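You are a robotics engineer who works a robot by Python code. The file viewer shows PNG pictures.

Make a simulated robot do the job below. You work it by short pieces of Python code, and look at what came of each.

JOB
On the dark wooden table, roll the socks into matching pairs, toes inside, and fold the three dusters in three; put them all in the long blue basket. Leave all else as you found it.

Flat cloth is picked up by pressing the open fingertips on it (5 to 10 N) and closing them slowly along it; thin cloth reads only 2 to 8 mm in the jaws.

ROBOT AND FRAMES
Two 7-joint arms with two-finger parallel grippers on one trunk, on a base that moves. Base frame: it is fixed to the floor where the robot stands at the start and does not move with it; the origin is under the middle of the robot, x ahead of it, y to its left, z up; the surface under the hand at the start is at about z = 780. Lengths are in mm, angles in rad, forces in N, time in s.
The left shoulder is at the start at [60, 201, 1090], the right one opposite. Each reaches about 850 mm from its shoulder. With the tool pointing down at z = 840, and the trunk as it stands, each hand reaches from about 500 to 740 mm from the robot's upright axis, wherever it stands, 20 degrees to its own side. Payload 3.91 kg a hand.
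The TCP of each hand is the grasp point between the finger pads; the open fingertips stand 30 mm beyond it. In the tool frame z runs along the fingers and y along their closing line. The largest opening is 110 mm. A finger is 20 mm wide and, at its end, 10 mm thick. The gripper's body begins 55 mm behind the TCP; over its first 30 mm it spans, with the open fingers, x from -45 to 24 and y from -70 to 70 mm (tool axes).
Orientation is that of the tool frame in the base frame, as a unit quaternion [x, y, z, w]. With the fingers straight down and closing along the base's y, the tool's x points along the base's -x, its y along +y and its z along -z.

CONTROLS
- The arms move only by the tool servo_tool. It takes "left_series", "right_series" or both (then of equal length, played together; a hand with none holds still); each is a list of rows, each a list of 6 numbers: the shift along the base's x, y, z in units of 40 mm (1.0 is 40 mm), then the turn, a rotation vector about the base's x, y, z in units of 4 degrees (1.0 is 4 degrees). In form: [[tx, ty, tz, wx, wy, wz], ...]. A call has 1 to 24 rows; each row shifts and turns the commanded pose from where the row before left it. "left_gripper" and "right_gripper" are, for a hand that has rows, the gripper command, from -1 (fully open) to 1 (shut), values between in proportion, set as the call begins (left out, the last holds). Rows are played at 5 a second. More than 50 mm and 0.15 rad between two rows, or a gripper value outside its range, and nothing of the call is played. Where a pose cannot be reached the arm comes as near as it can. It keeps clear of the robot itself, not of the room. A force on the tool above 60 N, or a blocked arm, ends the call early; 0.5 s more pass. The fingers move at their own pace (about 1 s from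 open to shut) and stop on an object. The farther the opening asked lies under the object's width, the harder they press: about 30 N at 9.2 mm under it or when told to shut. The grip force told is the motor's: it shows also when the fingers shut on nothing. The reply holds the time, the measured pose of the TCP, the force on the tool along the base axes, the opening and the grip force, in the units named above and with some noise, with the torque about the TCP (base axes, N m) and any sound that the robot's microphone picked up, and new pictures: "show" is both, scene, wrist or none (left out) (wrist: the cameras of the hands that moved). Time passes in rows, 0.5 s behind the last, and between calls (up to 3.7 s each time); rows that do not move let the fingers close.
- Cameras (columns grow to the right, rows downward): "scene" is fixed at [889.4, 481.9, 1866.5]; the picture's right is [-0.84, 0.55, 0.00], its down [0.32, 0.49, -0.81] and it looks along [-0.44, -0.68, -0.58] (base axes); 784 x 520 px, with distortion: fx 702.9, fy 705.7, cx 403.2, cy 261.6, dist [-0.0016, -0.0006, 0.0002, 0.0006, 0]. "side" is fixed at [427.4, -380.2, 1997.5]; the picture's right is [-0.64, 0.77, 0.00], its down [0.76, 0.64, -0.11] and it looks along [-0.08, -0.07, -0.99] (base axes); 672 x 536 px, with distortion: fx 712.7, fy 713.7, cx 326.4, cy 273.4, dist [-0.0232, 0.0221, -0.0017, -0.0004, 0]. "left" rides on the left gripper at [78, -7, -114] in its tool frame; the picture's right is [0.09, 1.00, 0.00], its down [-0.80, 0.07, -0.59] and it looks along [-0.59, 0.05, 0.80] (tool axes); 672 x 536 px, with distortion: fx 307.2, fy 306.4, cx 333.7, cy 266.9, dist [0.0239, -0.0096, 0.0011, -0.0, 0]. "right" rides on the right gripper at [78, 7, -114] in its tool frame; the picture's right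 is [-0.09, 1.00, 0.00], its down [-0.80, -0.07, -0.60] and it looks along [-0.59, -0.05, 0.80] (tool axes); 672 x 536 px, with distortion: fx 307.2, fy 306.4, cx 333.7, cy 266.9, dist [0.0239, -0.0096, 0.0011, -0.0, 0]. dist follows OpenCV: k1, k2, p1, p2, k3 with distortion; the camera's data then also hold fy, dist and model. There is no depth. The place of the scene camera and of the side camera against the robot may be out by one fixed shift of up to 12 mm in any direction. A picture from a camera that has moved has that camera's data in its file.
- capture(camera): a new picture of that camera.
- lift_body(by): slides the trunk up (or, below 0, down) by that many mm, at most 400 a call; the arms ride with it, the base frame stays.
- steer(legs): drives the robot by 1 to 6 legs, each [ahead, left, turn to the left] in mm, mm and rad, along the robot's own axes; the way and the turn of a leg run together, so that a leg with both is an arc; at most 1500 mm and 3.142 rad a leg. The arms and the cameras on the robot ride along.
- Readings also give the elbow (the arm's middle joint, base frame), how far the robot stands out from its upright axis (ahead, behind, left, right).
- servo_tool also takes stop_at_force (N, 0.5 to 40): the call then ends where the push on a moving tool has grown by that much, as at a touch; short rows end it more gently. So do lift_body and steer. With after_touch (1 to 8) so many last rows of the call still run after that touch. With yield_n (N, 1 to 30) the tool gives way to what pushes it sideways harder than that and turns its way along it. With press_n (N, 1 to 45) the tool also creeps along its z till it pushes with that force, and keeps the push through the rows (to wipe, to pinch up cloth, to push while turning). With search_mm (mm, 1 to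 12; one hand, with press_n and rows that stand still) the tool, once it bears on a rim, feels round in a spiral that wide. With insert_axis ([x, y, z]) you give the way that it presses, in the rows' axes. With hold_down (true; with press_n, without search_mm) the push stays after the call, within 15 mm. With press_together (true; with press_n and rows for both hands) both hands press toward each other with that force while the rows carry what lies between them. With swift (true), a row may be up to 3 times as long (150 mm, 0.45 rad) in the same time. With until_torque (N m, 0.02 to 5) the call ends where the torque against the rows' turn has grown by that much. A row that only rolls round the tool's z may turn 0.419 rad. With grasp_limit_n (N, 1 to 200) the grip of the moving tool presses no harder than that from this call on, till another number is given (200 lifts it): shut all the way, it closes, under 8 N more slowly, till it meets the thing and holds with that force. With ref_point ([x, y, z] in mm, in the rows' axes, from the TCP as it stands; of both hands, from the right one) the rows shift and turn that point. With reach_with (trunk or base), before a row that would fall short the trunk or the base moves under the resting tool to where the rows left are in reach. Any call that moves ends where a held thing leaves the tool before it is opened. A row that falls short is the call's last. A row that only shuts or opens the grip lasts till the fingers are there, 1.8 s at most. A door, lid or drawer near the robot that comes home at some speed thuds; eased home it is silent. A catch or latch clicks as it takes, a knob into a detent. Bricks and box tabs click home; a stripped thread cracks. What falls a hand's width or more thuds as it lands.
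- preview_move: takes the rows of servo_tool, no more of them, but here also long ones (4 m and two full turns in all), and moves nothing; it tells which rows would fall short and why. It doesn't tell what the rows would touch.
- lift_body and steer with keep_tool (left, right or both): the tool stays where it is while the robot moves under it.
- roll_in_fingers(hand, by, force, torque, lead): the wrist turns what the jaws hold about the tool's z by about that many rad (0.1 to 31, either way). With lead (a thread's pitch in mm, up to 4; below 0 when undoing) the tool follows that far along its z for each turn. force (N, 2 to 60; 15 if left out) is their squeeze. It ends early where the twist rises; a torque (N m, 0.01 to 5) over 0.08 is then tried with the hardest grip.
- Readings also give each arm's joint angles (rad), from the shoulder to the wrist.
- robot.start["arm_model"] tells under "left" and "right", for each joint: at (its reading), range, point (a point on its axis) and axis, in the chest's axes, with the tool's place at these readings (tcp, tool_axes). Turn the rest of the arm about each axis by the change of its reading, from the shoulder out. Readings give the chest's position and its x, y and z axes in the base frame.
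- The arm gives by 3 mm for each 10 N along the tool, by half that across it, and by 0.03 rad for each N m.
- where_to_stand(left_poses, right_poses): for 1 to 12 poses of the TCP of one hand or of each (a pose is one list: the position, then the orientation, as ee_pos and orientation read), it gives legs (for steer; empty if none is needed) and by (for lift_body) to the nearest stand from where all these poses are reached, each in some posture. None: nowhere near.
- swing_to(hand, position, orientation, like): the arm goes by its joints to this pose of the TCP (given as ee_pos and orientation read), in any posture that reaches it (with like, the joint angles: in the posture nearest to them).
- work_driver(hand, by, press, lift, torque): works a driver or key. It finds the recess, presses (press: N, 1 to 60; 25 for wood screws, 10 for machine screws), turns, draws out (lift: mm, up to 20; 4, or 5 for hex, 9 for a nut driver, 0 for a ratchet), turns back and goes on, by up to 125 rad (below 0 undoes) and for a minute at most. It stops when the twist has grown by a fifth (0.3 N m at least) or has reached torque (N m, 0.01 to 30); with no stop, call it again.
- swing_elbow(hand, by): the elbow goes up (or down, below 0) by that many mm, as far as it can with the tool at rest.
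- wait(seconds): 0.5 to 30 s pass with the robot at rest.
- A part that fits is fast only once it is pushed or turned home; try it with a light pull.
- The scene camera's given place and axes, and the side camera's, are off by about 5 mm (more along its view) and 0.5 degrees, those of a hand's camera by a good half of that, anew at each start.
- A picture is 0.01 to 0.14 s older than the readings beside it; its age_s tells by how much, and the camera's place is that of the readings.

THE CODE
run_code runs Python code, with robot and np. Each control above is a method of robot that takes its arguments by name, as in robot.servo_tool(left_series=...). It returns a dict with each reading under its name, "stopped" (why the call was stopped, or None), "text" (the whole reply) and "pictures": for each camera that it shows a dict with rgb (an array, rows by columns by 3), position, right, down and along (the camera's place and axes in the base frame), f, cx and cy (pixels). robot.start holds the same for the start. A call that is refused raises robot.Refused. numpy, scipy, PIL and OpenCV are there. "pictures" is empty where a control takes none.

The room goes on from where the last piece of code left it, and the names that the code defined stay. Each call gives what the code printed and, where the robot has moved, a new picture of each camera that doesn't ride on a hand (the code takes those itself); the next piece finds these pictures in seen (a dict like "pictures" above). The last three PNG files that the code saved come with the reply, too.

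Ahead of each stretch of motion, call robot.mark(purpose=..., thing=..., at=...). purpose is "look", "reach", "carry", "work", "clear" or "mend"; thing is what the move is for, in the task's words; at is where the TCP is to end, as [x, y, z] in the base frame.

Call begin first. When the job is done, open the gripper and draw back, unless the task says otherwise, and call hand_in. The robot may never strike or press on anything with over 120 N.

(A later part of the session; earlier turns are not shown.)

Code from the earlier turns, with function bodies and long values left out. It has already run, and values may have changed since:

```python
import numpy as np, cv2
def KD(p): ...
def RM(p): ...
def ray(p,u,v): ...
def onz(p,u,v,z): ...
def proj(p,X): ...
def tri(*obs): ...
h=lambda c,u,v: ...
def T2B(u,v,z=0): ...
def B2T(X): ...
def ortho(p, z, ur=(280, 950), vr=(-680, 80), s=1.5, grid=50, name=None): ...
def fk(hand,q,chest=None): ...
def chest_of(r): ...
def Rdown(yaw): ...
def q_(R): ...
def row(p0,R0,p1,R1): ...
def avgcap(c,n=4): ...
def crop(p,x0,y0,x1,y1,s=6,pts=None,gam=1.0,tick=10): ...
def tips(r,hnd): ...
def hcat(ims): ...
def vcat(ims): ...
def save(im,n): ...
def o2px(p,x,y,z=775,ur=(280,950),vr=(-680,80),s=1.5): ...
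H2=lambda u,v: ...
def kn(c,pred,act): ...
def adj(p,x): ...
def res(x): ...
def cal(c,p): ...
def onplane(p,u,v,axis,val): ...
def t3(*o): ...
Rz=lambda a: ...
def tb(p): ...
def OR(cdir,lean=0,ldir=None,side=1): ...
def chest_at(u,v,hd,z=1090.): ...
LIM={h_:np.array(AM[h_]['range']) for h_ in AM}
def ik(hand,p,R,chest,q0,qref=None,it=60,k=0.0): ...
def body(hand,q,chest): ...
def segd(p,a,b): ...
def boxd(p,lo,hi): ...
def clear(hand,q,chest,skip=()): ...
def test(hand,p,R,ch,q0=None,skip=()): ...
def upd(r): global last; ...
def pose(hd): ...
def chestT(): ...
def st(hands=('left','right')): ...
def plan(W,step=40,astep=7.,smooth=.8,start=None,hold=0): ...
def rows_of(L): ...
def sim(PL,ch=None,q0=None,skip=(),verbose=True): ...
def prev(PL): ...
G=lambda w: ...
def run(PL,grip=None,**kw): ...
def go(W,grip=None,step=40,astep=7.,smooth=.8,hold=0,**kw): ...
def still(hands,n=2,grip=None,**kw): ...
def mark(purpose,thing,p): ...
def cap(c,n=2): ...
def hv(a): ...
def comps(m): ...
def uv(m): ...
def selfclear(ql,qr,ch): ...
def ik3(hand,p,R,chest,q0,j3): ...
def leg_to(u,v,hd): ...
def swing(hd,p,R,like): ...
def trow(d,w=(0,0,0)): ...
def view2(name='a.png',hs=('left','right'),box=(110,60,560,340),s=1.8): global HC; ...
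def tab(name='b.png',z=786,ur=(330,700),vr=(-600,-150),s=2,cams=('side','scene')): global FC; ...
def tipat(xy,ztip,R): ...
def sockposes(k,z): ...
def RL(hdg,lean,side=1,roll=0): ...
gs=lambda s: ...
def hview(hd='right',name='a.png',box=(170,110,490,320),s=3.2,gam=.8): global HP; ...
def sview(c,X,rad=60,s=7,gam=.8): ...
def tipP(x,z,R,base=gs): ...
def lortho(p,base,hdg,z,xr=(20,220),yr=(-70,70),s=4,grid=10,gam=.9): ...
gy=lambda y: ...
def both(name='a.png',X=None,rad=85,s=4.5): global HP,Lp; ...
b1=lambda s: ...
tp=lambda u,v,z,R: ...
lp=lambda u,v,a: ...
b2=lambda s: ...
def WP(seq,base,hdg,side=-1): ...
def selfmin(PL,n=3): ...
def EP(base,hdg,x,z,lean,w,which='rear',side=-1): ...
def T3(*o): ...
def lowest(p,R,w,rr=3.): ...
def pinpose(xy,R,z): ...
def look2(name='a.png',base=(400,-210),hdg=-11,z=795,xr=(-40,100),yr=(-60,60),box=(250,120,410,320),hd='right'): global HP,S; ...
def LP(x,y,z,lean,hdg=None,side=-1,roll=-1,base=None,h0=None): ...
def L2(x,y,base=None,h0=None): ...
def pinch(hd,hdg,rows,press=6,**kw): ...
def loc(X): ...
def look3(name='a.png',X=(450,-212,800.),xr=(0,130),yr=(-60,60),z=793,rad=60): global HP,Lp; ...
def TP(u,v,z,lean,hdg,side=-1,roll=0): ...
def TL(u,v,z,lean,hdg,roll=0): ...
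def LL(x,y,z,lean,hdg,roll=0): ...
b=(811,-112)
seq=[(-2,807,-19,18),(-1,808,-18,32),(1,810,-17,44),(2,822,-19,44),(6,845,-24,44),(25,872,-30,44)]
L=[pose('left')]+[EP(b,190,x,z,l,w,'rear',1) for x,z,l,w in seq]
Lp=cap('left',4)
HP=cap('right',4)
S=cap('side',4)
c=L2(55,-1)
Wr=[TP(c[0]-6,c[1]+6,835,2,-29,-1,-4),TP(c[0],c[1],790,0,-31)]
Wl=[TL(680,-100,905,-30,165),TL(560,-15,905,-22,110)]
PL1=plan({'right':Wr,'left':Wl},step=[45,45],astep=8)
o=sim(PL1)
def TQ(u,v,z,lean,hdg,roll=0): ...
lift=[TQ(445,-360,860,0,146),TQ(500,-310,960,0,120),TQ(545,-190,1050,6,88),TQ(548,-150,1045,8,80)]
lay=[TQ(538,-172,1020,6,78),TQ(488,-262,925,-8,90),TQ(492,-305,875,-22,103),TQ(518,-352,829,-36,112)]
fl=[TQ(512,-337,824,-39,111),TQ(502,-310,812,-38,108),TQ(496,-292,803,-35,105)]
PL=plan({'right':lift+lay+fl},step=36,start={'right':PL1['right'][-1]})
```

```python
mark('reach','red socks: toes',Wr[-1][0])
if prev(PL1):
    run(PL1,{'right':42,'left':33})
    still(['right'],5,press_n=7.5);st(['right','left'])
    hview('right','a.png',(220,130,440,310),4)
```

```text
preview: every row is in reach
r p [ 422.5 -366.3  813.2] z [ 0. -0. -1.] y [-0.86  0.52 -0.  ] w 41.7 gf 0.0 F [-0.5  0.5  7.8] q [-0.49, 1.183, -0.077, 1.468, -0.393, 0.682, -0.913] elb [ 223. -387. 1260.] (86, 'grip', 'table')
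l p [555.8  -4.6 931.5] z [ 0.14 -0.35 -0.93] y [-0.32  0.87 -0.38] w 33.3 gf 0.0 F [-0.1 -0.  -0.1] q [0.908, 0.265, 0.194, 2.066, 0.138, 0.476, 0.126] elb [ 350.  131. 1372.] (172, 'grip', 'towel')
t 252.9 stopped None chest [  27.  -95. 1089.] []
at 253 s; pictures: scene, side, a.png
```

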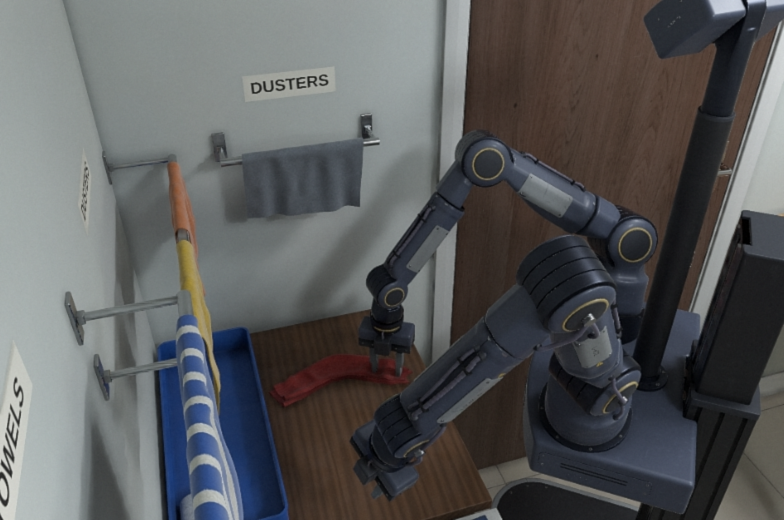

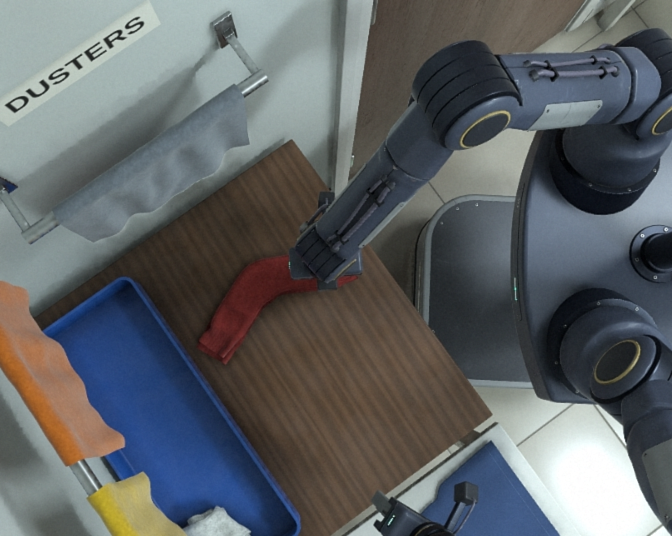

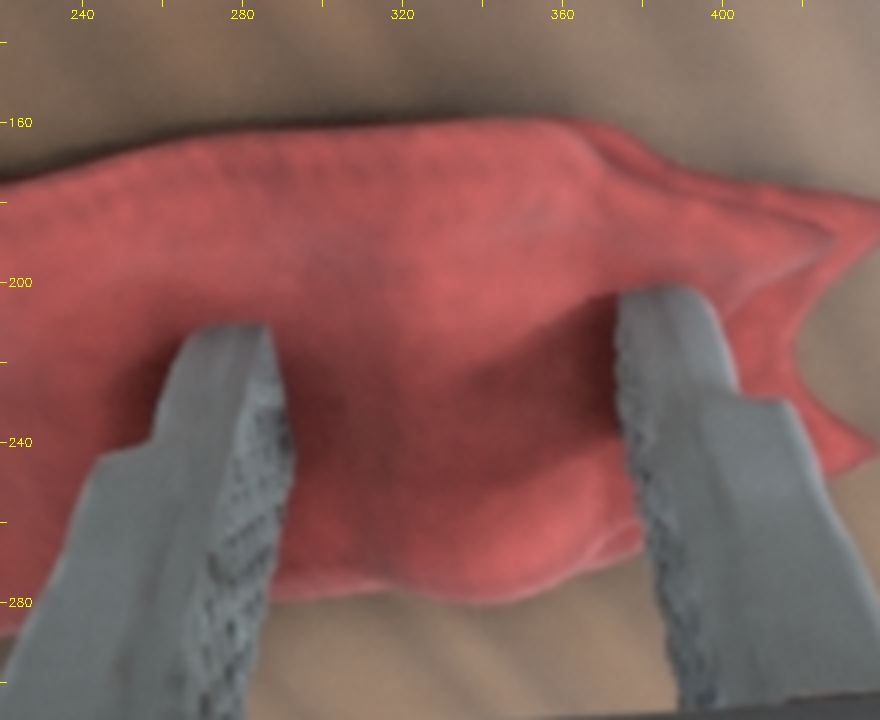

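```python
mark('work','red socks: pinch the toes and turn the pair over',lay[-1][0])
pinch('right',-31,[4,7,6,0,0],7.5);st(['right'])
HP=cap('right',3);a=crop(HP,220,130,440,310,3.6,tick=20)
go({'right':[TQ(440,-374,805,0,149),TQ(452,-368,850,0,146)]},step=24,smooth=.5);st(['right'])
HP=cap('right',3)
save(hcat([a,crop(HP,200,90,440,310,3,tick=20)]),'a.png')
```

```text
r p [ 437.  -375.1  813.3] z [ 0.01 -0.   -1.  ] y [-0.86  0.52 -0.01] w 6.3 gf 10.7 F [-0.6  0.6  7.9] q [-0.469, 1.206, -0.068, 1.398, -0.391, 0.721, -0.937] elb [ 226. -392. 1252.] (86, 'grip', 'table')
t 254.9 stopped None chest [  27.  -95. 1089.] []
r p [ 450.8 -367.2  877.4] z [-0.  0. -1.] y [-0.83  0.55  0.  ] w 6.1 gf 10.2 F [-0.1  0.4 -0.5] q [-0.511, 1.108, -0.04, 1.351, -0.351, 0.885, -0.909] elb [ 209. -386. 1282.] (97, 'wristj', 'grey')
t 256.1 stopped None chest [  28.  -96. 1089.] []
at 256 s; pictures: scene, side, a.png
```

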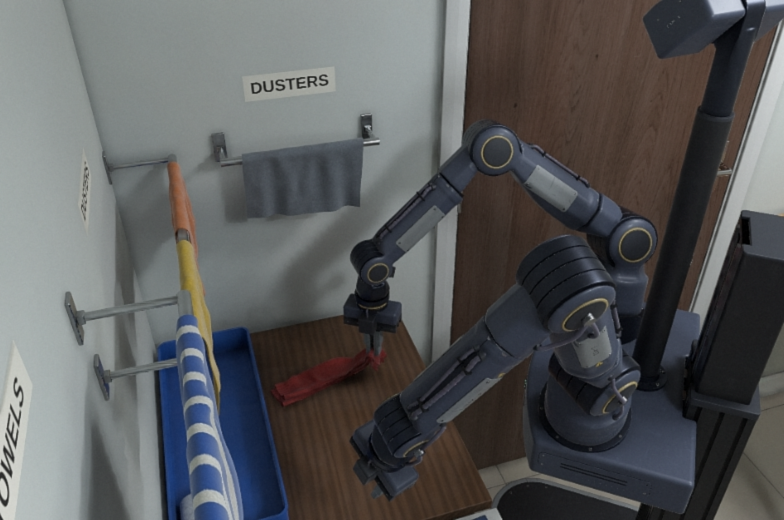

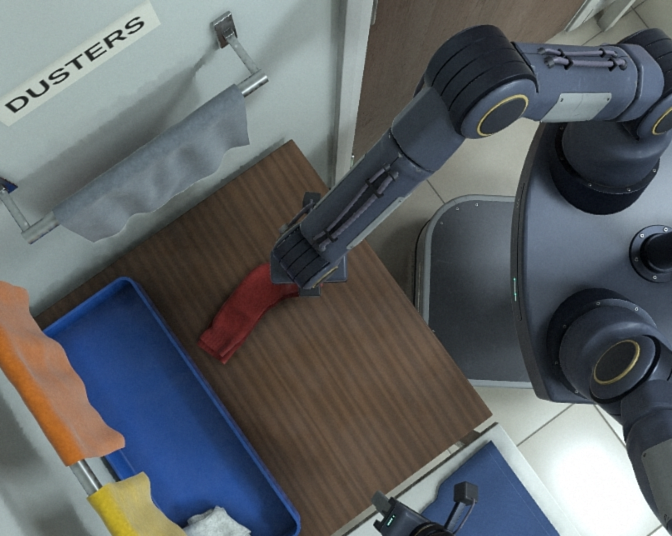

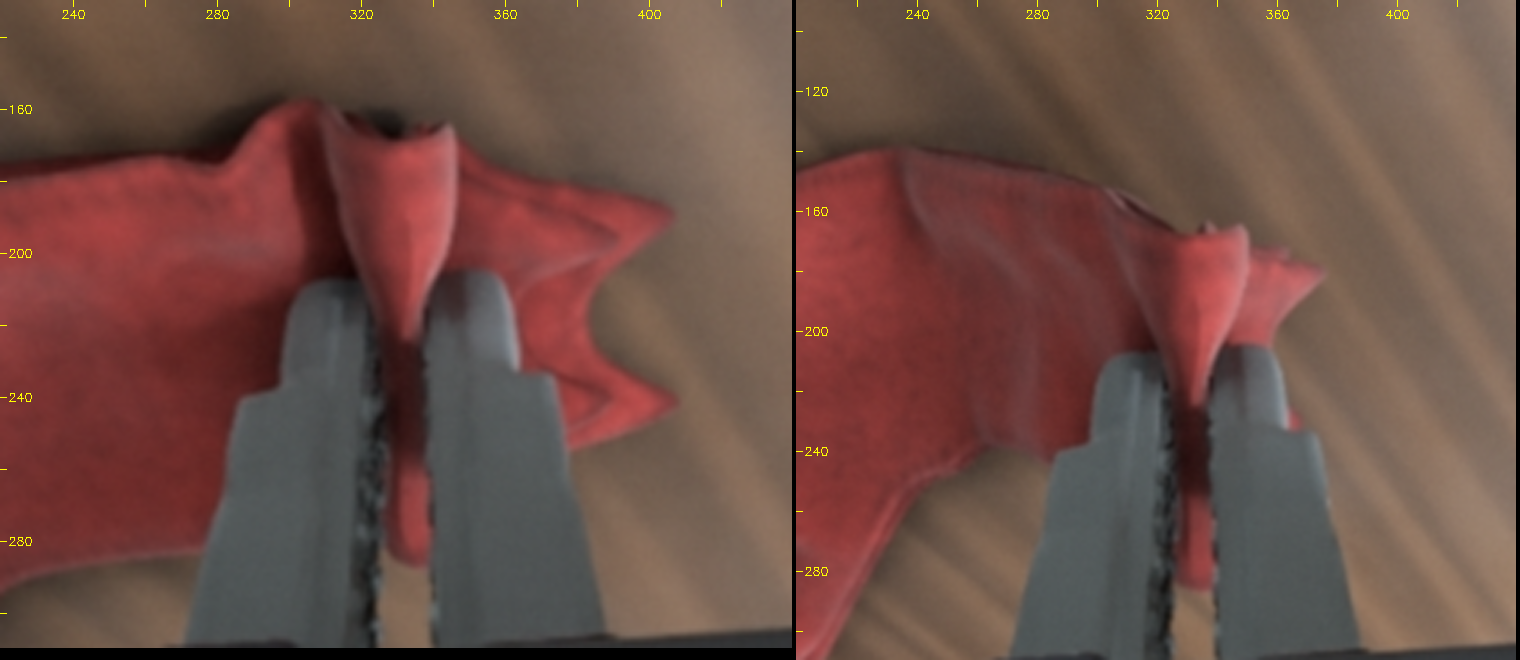

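```python
W=[TQ(505,-345,940,0,130),TQ(545,-260,1030,4,102),TQ(548,-165,1052,8,80)]
PL=plan({'right':W},step=36,astep=7,smooth=.9);sim(PL);print(selfmin(PL))
if prev(PL):
    run(PL);st(['right'])
    HP=cap('right',2);SC=cap('scene',2);Lp=cap('left',2)
    save(hcat([crop(HP,220,60,460,320,2.6,tick=20),sview('scene',np.array([548,-165,920.]),100,4.4),crop(Lp,200,120,500,330,2.4,tick=20)]),'a.png')
```

```text
sim right 13 rows err 0 limit margin 0.42 clear (94, 'cam', 'grey', 3) q [-0.89  1.28 -0.11  0.49  0.01  1.58  0.36] elb [ 236. -255. 1265.]
(130, 'grip', 'grip')
preview: every row is in reach
r p [ 547.6 -169.6 1081.2] z [ 0.02  0.14 -0.99] y [0.17 0.97 0.14] w 6.1 gf 9.8 F [ 0.3 -0.2 -0.5] q [-0.888, 1.279, -0.096, 0.497, -0.002, 1.578, 0.372] elb [ 234. -258. 1267.] (165, 'wristj', 'yellow')
t 260.2 stopped None chest [  28.  -95. 1089.] []
at 261 s; pictures: scene, side
```

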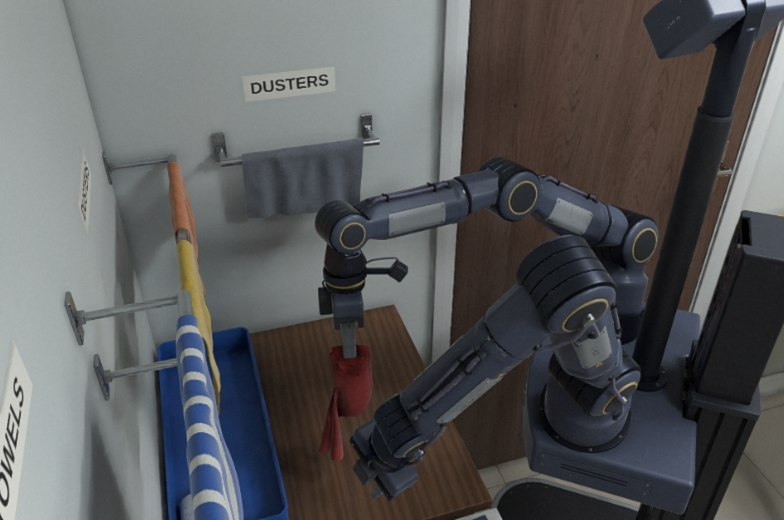

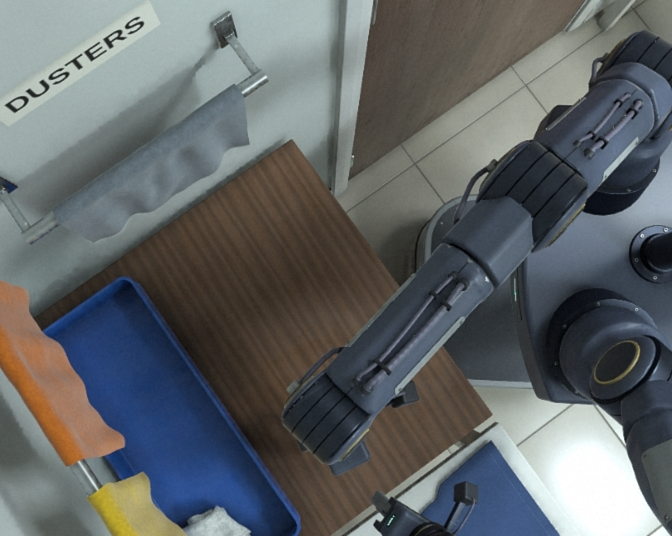

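```python
HP=cap('right',2);SC=cap('scene',2);Lp=cap('left',2)
save(hcat([crop(HP,220,60,460,320,2.6,tick=20),crop(SC,290,330,400,480,4.5,tick=20),crop(Lp,200,120,500,330,2.4,tick=20)]),'a.png')
```

```text
at 263 s; pictures: a.png
```

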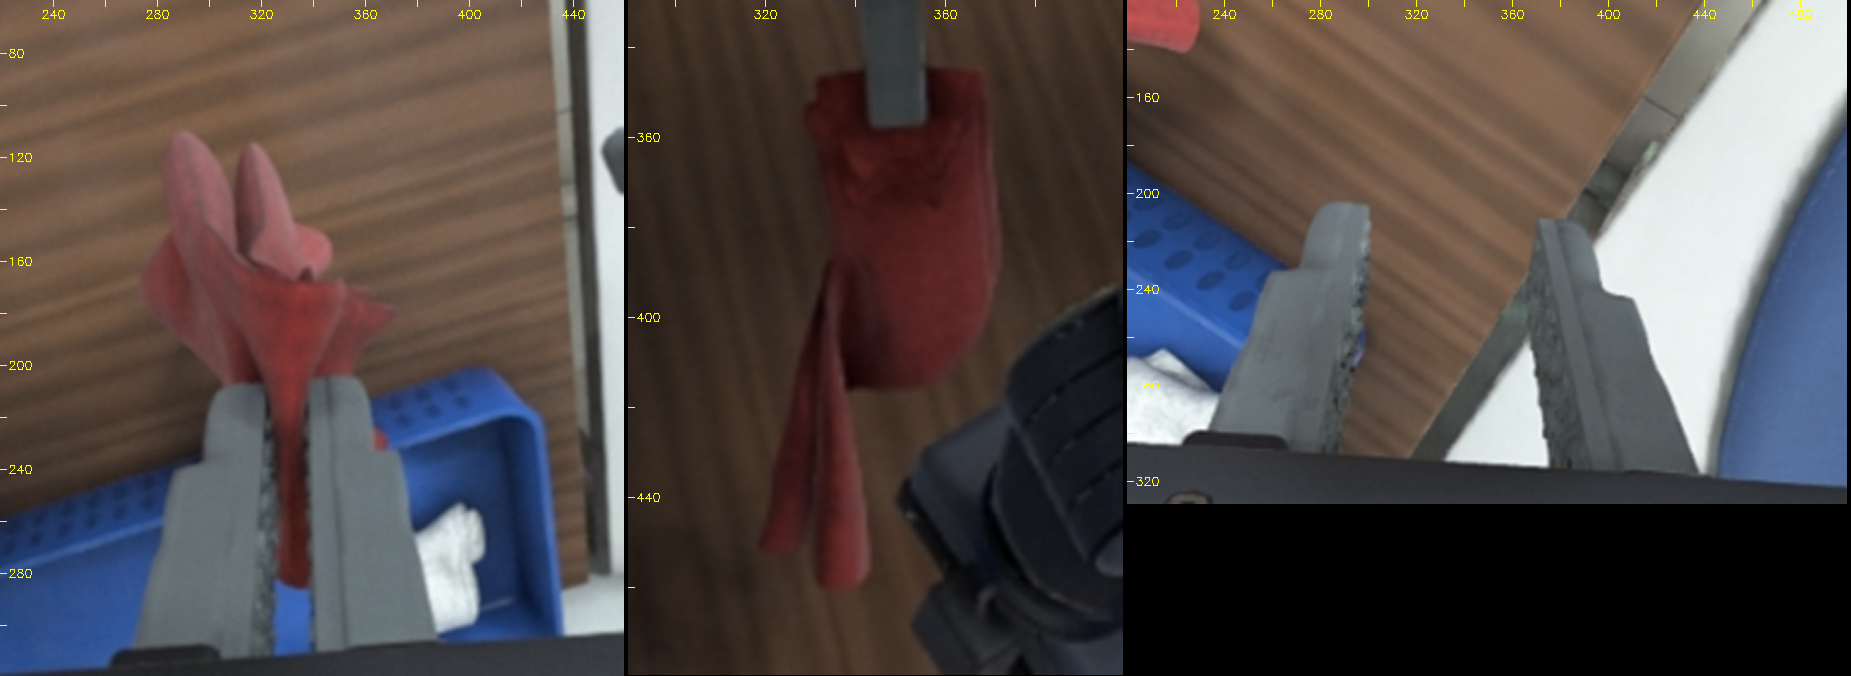

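```python
HP=cap('right',3);SC=cap('scene',3);Lp=cap('left',3)
save(hcat([crop(Lp,0,60,280,400,2.6,gam=.7,tick=20),crop(SC,305,340,385,470,6.8,gam=.55,tick=10),crop(HP,260,90,380,230,5,gam=.8,tick=10)]),'a.png')
```

```text
at 263 s; pictures: a.png
```

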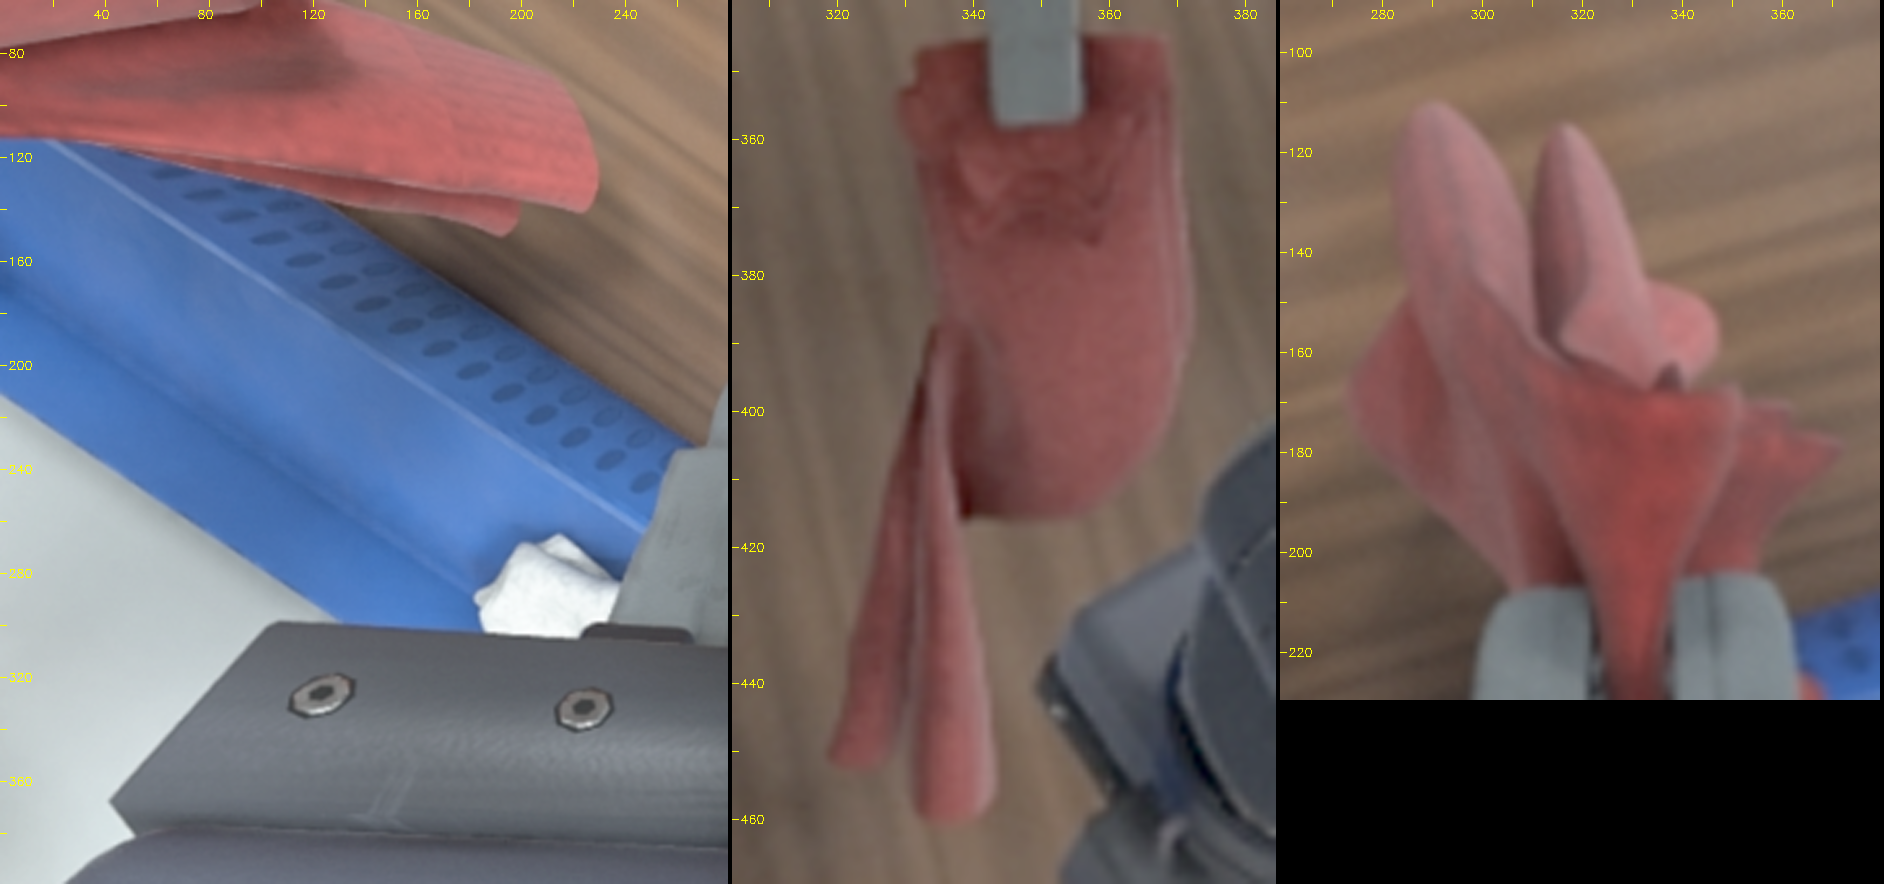

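```python
print(T3((Lp,226,141),(SC,333,459)),T3((Lp,195,150),(SC,320,451)))
W=[TQ(505,-118,1048,4,44),TQ(488,-122,1026,2,40),TQ(484,-200,958,-4,58),TQ(484,-268,902,-12,92),TQ(520,-312,862,-24,118),TQ(564,-350,829,-36,130)]
PL=plan({'right':W},step=30,astep=8,smooth=.7);sim(PL);print(selfmin(PL))
```

```text
(array([ 595. , -131. ,  835.6]), [0.9, 0.9]) (array([ 614.3, -151.9,  841.3]), [0.3, 0.3])
sim right 21 rows err 0 limit margin 0.43 clear (85, 'grip', 'table', 21) q [-0.92  1.4  -0.4   1.23 -0.74  0.56  0.02] elb [ 250. -234. 1235.]
(86, 'wristj', 'grip')
at 263 s; pictures: none, as the robot has not moved
```

```python
W=[TQ(490,-110,1030,4,48),TQ(470,-106,1000,2,40),TQ(478,-185,946,-4,55),TQ(486,-262,898,-12,90),TQ(520,-310,860,-24,118),TQ(562,-348,829,-36,130)]
PL=plan({'right':W},step=30,astep=8,smooth=.7);sim(PL);print(selfmin(PL))
mark('work','red socks: lay the pair turned over',W[-1][0])
if prev(PL):
    run(PL);st(['right'])
    HP=cap('right',3);Lp=cap('left',3)
    save(hcat([crop(HP,220,60,560,320,2.6,tick=20),crop(Lp,0,0,400,300,2.2,tick=20)]),'a.png')
    tab('b.png',786,(330,720),(-500,-50),1.8)
```

```text
sim right 21 rows err 0 limit margin 0.43 clear (85, 'grip', 'table', 21) q [-0.93  1.4  -0.41  1.23 -0.73  0.56  0.03] elb [ 249. -232. 1236.]
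(68, 'grip', 'grip')
preview: every row is in reach
r p [ 549.6 -334.6  853.7] z [ 0.38 -0.45 -0.81] y [-0.52  0.62 -0.59] w 6.0 gf 9.4 F [ 0.1  0.2 -0.5] q [-0.932, 1.391, -0.405, 1.244, -0.747, 0.557, 0.045] elb [ 246. -233. 1238.] (86, 'grip', 'table')
t 267.2 stopped None chest [  28.  -95. 1089.] []
at 267 s; pictures: scene, side, a.png, b.png
```

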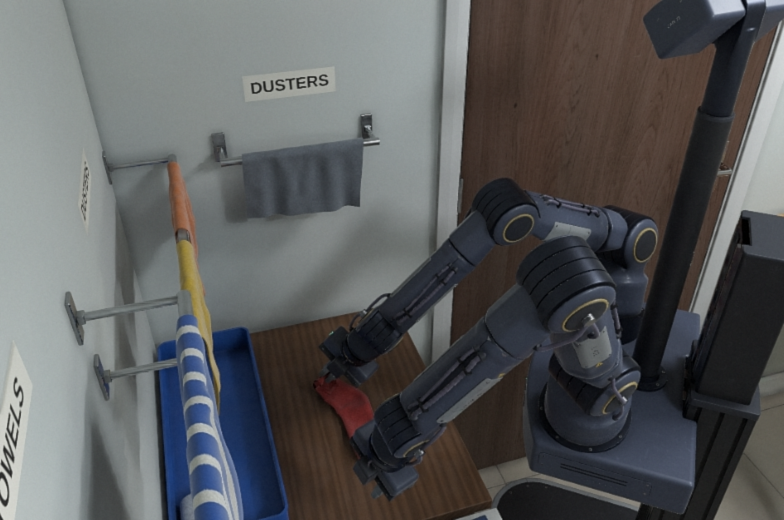

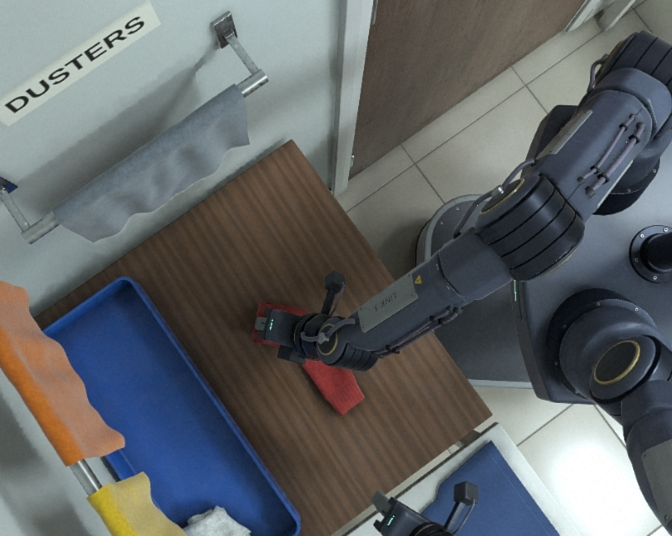

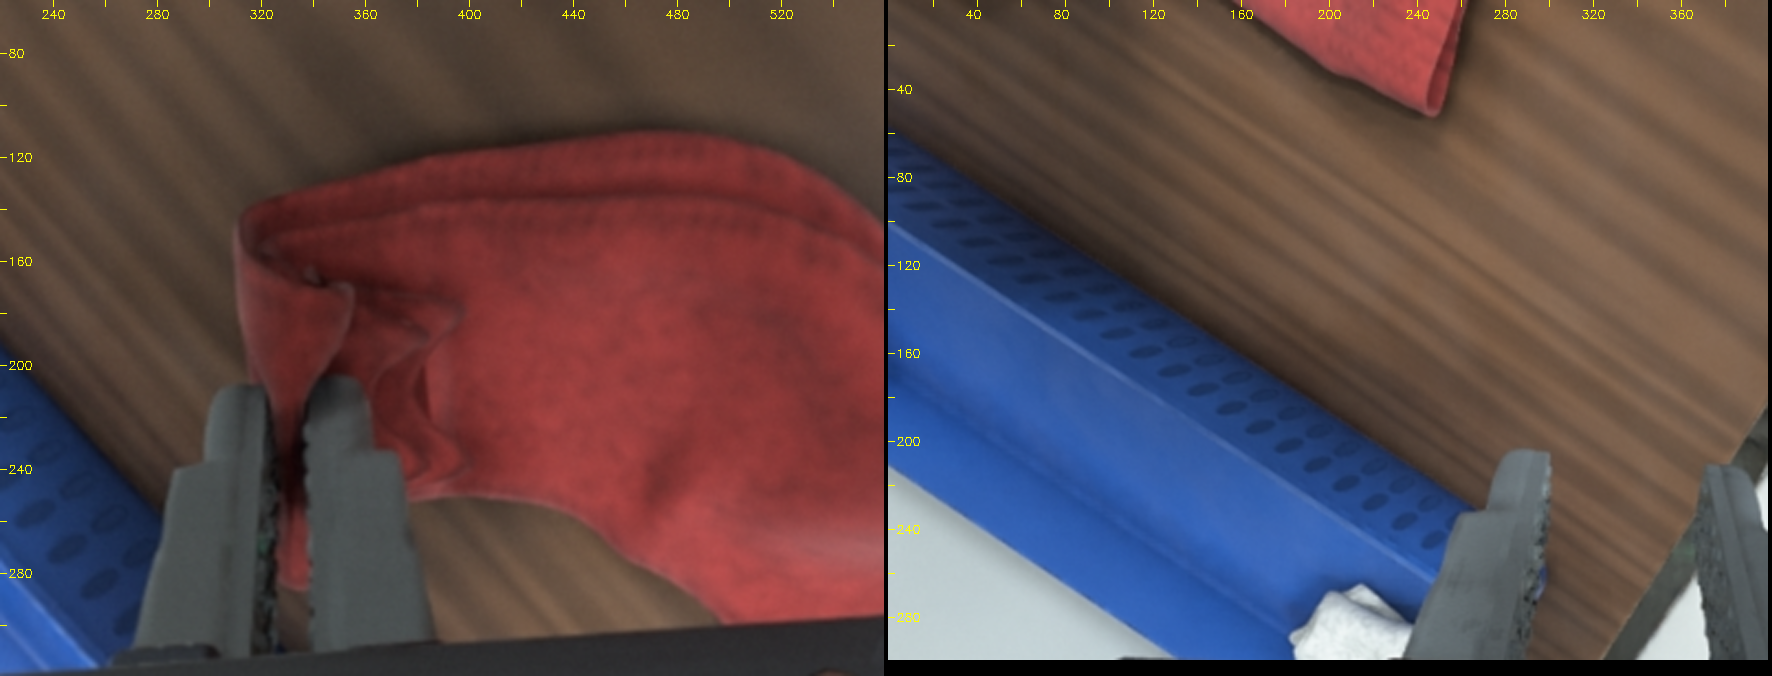

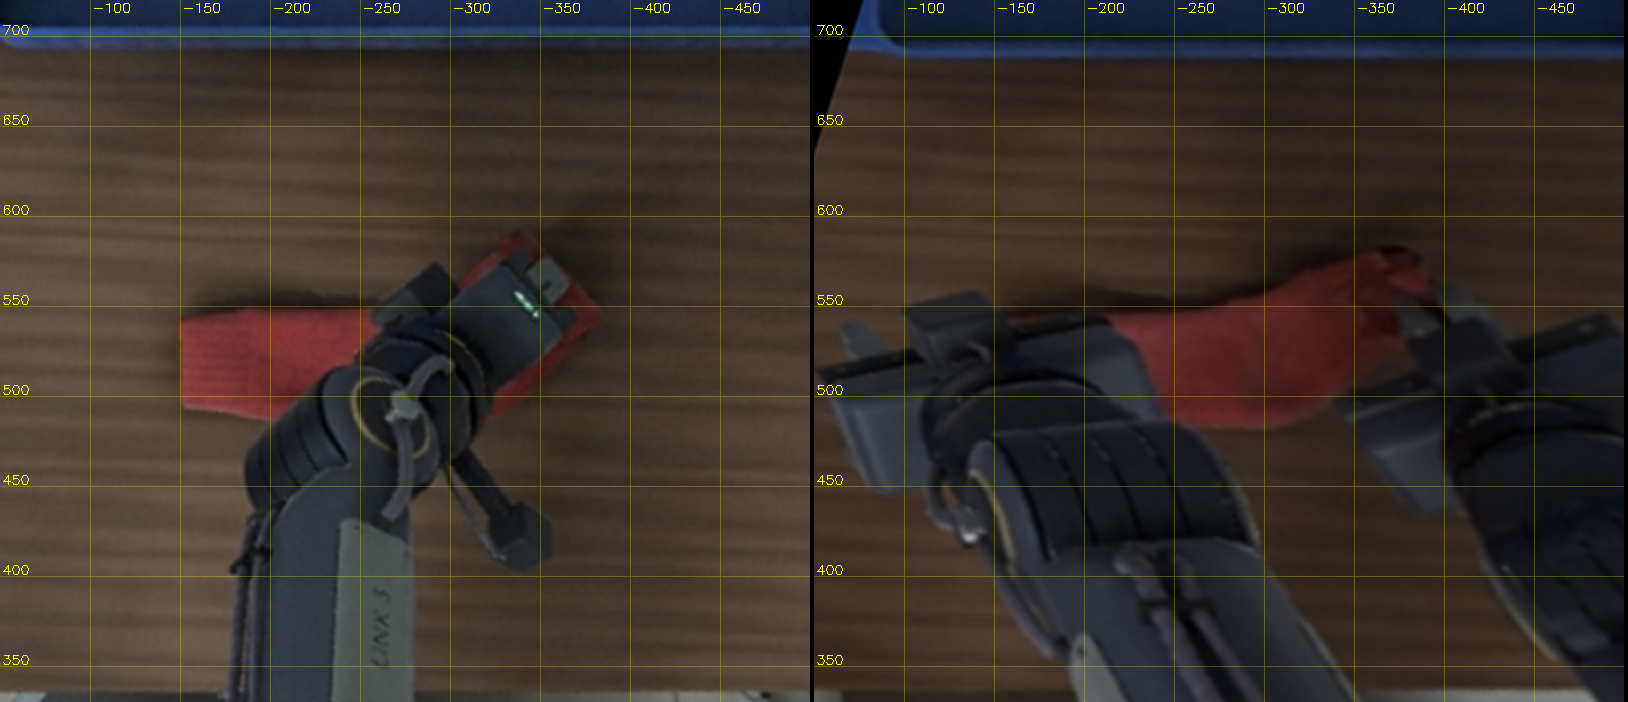

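```python
B0=(562,-348);H0=130
W=[LL(12,0,822,-41,129),LL(25,0,816,-43,126),LL(38,-2,809,-42,121),LL(54,-4,801,-38,116)]
mark('work','red socks: roll the toes in',W[-1][0])
PL=plan({'right':W},step=10,astep=7,smooth=.5);sim(PL);print(selfmin(PL))
def look5(hd,name='a.png',xr=(-20,130),yr=(-60,60),z=793,box=(200,70,480,320)):
    global HP
    HP=cap(hd,4);save(hcat([crop(HP,*box,2.8,gam=.75,tick=20),lortho(HP,B0,H0,z,xr,yr,5.5,gam=.75)]),name)
if prev(PL):
    run(PL);st(['right']);look5('right')
```

```text
sim right 8 rows err 0 limit margin 0.54 clear (54, 'grip', 'table', 6) q [-1.06  1.52 -0.44  1.18 -0.63  0.73  0.3 ] elb [ 247. -177. 1207.]
(102, 'upper', 'elbow')
preview: every row is in reach
r p [ 522.7 -287.4  824.5] z [ 0.27 -0.56 -0.78] y [-0.34  0.7  -0.62] w 6.0 gf 9.8 F [-0.1  0.1 -0.3] q [-1.08, 1.529, -0.461, 1.18, -0.607, 0.731, 0.293] elb [ 243. -174. 1206.] (53, 'grip', 'table')
t 269.3 stopped None chest [  28.  -95. 1090.] []
at 269 s; pictures: scene, side, a.png
```

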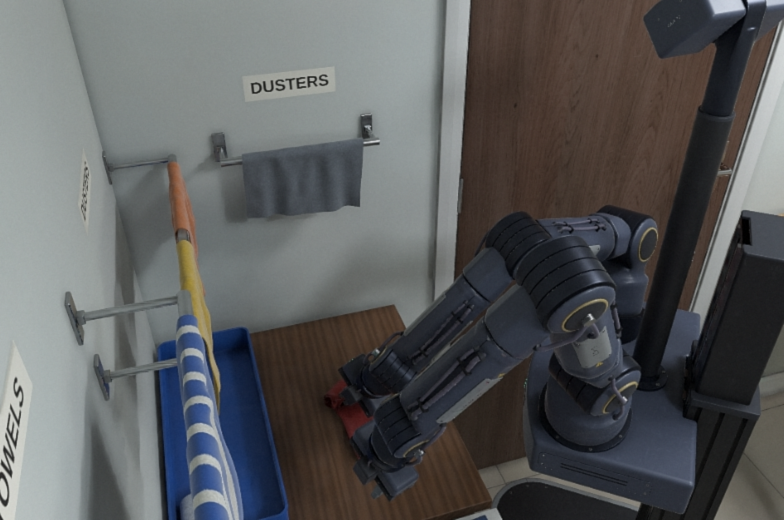

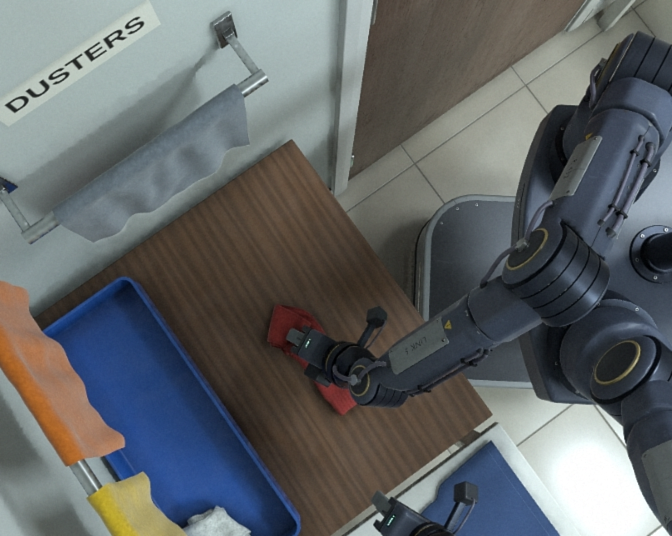

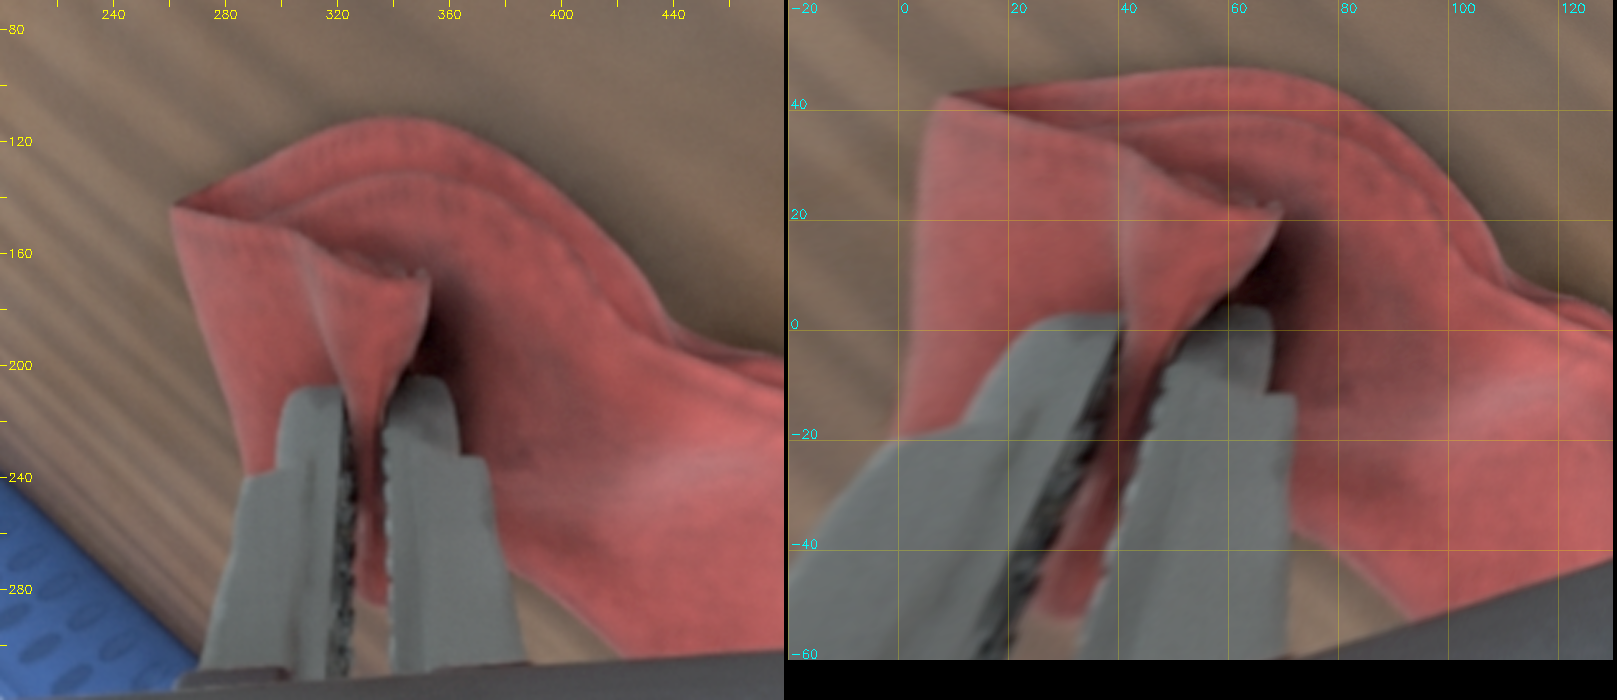

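```python
p,R=pose('right');t=p+30*R[:,2];b=(t[0],t[1])
seq=[(1,802,-31,18),(3,804,-23,32),(5,805,-15,40),(6,809,-10,40),(6,824,-6,40),(2,848,-2,40)]
Lr=[pose('right')]+[EP(b,116,x,z,l,w,'rear',1) for x,z,l,w in seq]
o=sim({'right':Lr})
cB=L2(12,5)
for park in [TP(350,-345,960,14,-45),TP(330,-340,980,20,-50),TP(320,-370,960,10,-50)]:
    Wr=[TQ(450,-305,905,-4,122),park,park]
    Wl=[TL(565,-110,900,-20,115),TL(562,-250,875,-8,122),TL(cB[0],cB[1],828,4,127)]
    PL=plan({'right':Wr,'left':Wl},step=40,start={'right':Lr[-1],'left':pose('left')})
    PLa={'right':Lr+PL['right'][1:],'left':[pose('left')]*(len(Lr)-1)+PL['left']}
    sim(PLa);print(selfmin(PLa,1))
```

```text
sim right 6 rows err 0 limit margin 0.53 clear (53, 'grip', 'table', 0) q [-0.66  1.32 -0.01  1.02 -0.34  1.04 -0.26] elb [ 252. -323. 1239.]
sim right 17 rows err 0 limit margin 0.53 clear (53, 'grip', 'table', 0) q [-0.74  0.62 -0.09  1.92 -0.6   0.73 -0.35] elb [  82. -354. 1395.]
sim left 17 rows err 0 limit margin 0.58 clear (112, 'wristj', 'grey', 17) q [-0.26  1.09 -0.25  1.25 -0.17  0.94  1.56] elb [ 415. -166. 1263.]
(65, 'elbow', 'wristj')
sim right 17 rows err 0 limit margin 0.53 clear (53, 'grip', 'table', 0) q [-0.91  0.54 -0.19  2.02 -0.69  0.73 -0.13] elb [  53. -330. 1410.]
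sim left 17 rows err 0 limit margin 0.58 clear (112, 'wristj', 'grey', 17) q [-0.26  1.09 -0.25  1.25 -0.17  0.94  1.56] elb [ 415. -166. 1263.]
(63, 'elbow', 'wristj')
sim right 17 rows err 0 limit margin 0.53 clear (53, 'grip', 'table', 0) q [-0.65  0.55 -0.09  1.96 -0.55  0.77 -0.4 ] elb [  62. -374. 1398.]
sim left 17 rows err 0 limit margin 0.58 clear (112, 'wristj', 'grey', 17) q [-0.26  1.09 -0.25  1.25 -0.17  0.94  1.56] elb [ 415. -166. 1263.]
(98, 'elbow', 'wristj')
at 269 s; pictures: none, as the robot has not moved
```

```python
mark('clear','red socks: let go after the first turn',Lr[-1][0])
run({'right':Lr},{'right':40});look5('right','b.png')
mark('reach','red socks: rear crease of the bundle',TL(cB[0],cB[1],788,9,127)[0])
if prev(PL):
    run(PL);st(['left','right']);look5('left',xr=(-20,130))
```

```text
preview: every row is in reach
l p [ 553.  -343.4  858.8] z [-0.05  0.06 -1.  ] y [-0.6   0.8   0.07] w 33.3 gf 0.1 F [-0.1  0.2  0. ] q [-0.253, 1.077, -0.248, 1.26, -0.168, 0.942, 1.552] elb [ 413. -165. 1266.] (114, 'wristj', 'grey')
r p [ 316.2 -366.   990.6] z [ 0.11 -0.13 -0.99] y [-0.63  0.76 -0.17] w 40.0 gf 0.1 F [ 0.2 -0.1 -0.2] q [-0.651, 0.548, -0.075, 1.96, -0.541, 0.784, -0.391] elb [  58. -376. 1397.] (129, 'grip', 'grey')
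t 274.3 stopped None chest [  27.  -97. 1089.] []
at 274 s; pictures: scene, side, b.png, a.png
```

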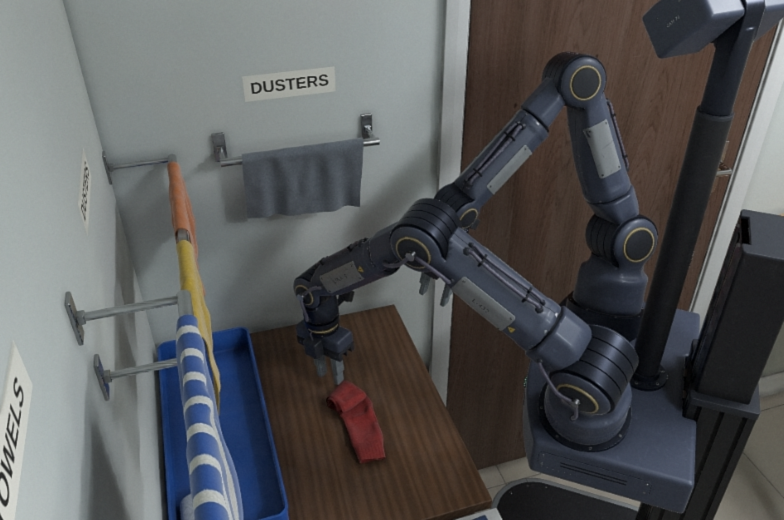

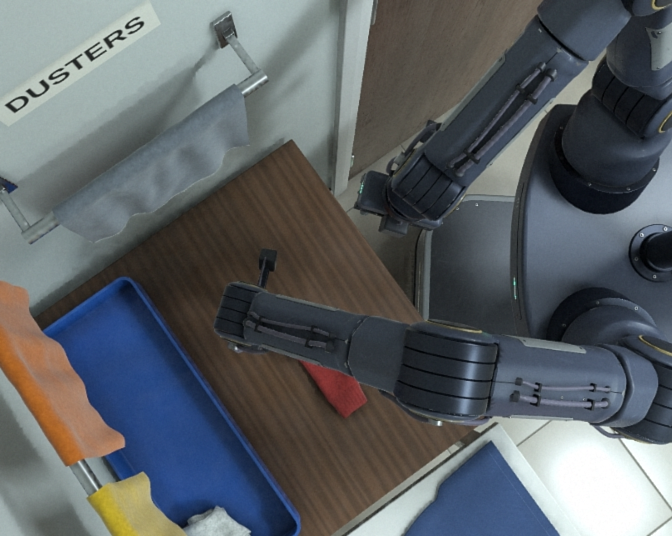

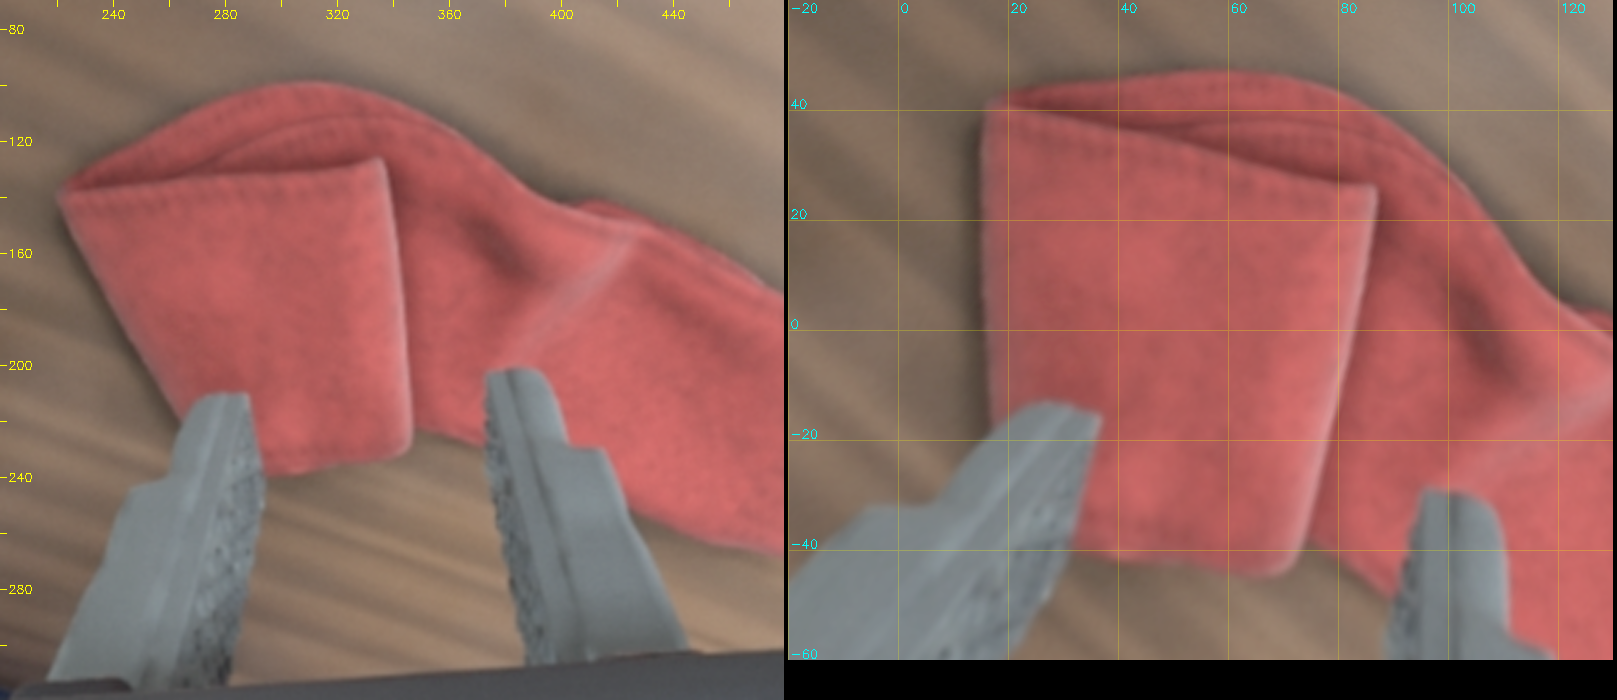

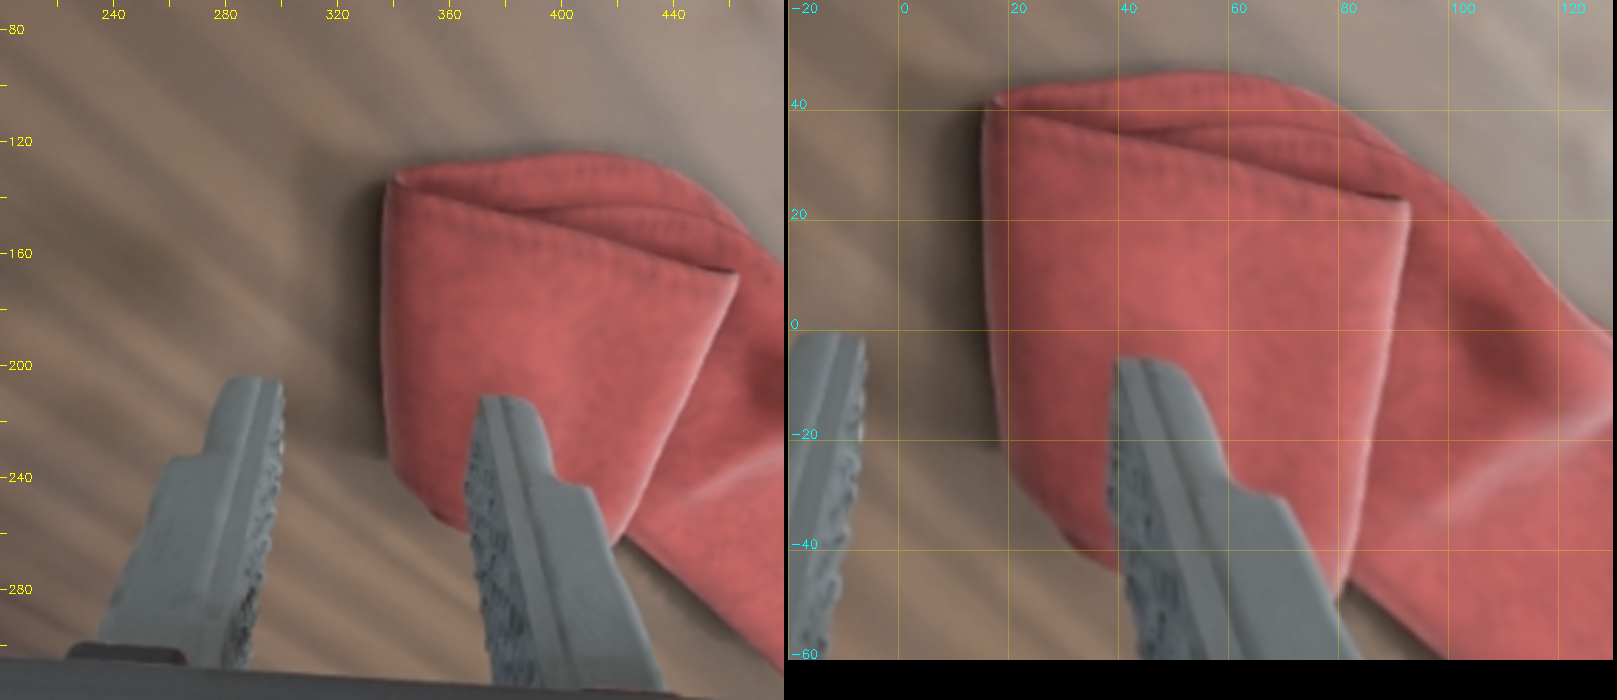

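```python
hc=131
go({'left':[LL(24.5,4,814,8,hc),LL(24.5,4,789,9,hc)]},step=[10,14],smooth=.4)
still(['left'],5,press_n=7);st(['left']);look5('left','b.png')
```

```text
l p [ 545.9 -335.3  815.8] z [-0.1   0.12 -0.99] y [-0.65  0.74  0.15] w 33.3 gf 0.4 F [-0.1 -0.3  6.2] q [-0.229, 1.182, -0.264, 1.206, -0.136, 0.965, 1.606] elb [ 423. -181. 1234.] (83, 'grip', 'table')
t 276.9 stopped None chest [  27.  -97. 1089.] []
at 277 s; pictures: scene, side, b.png
```

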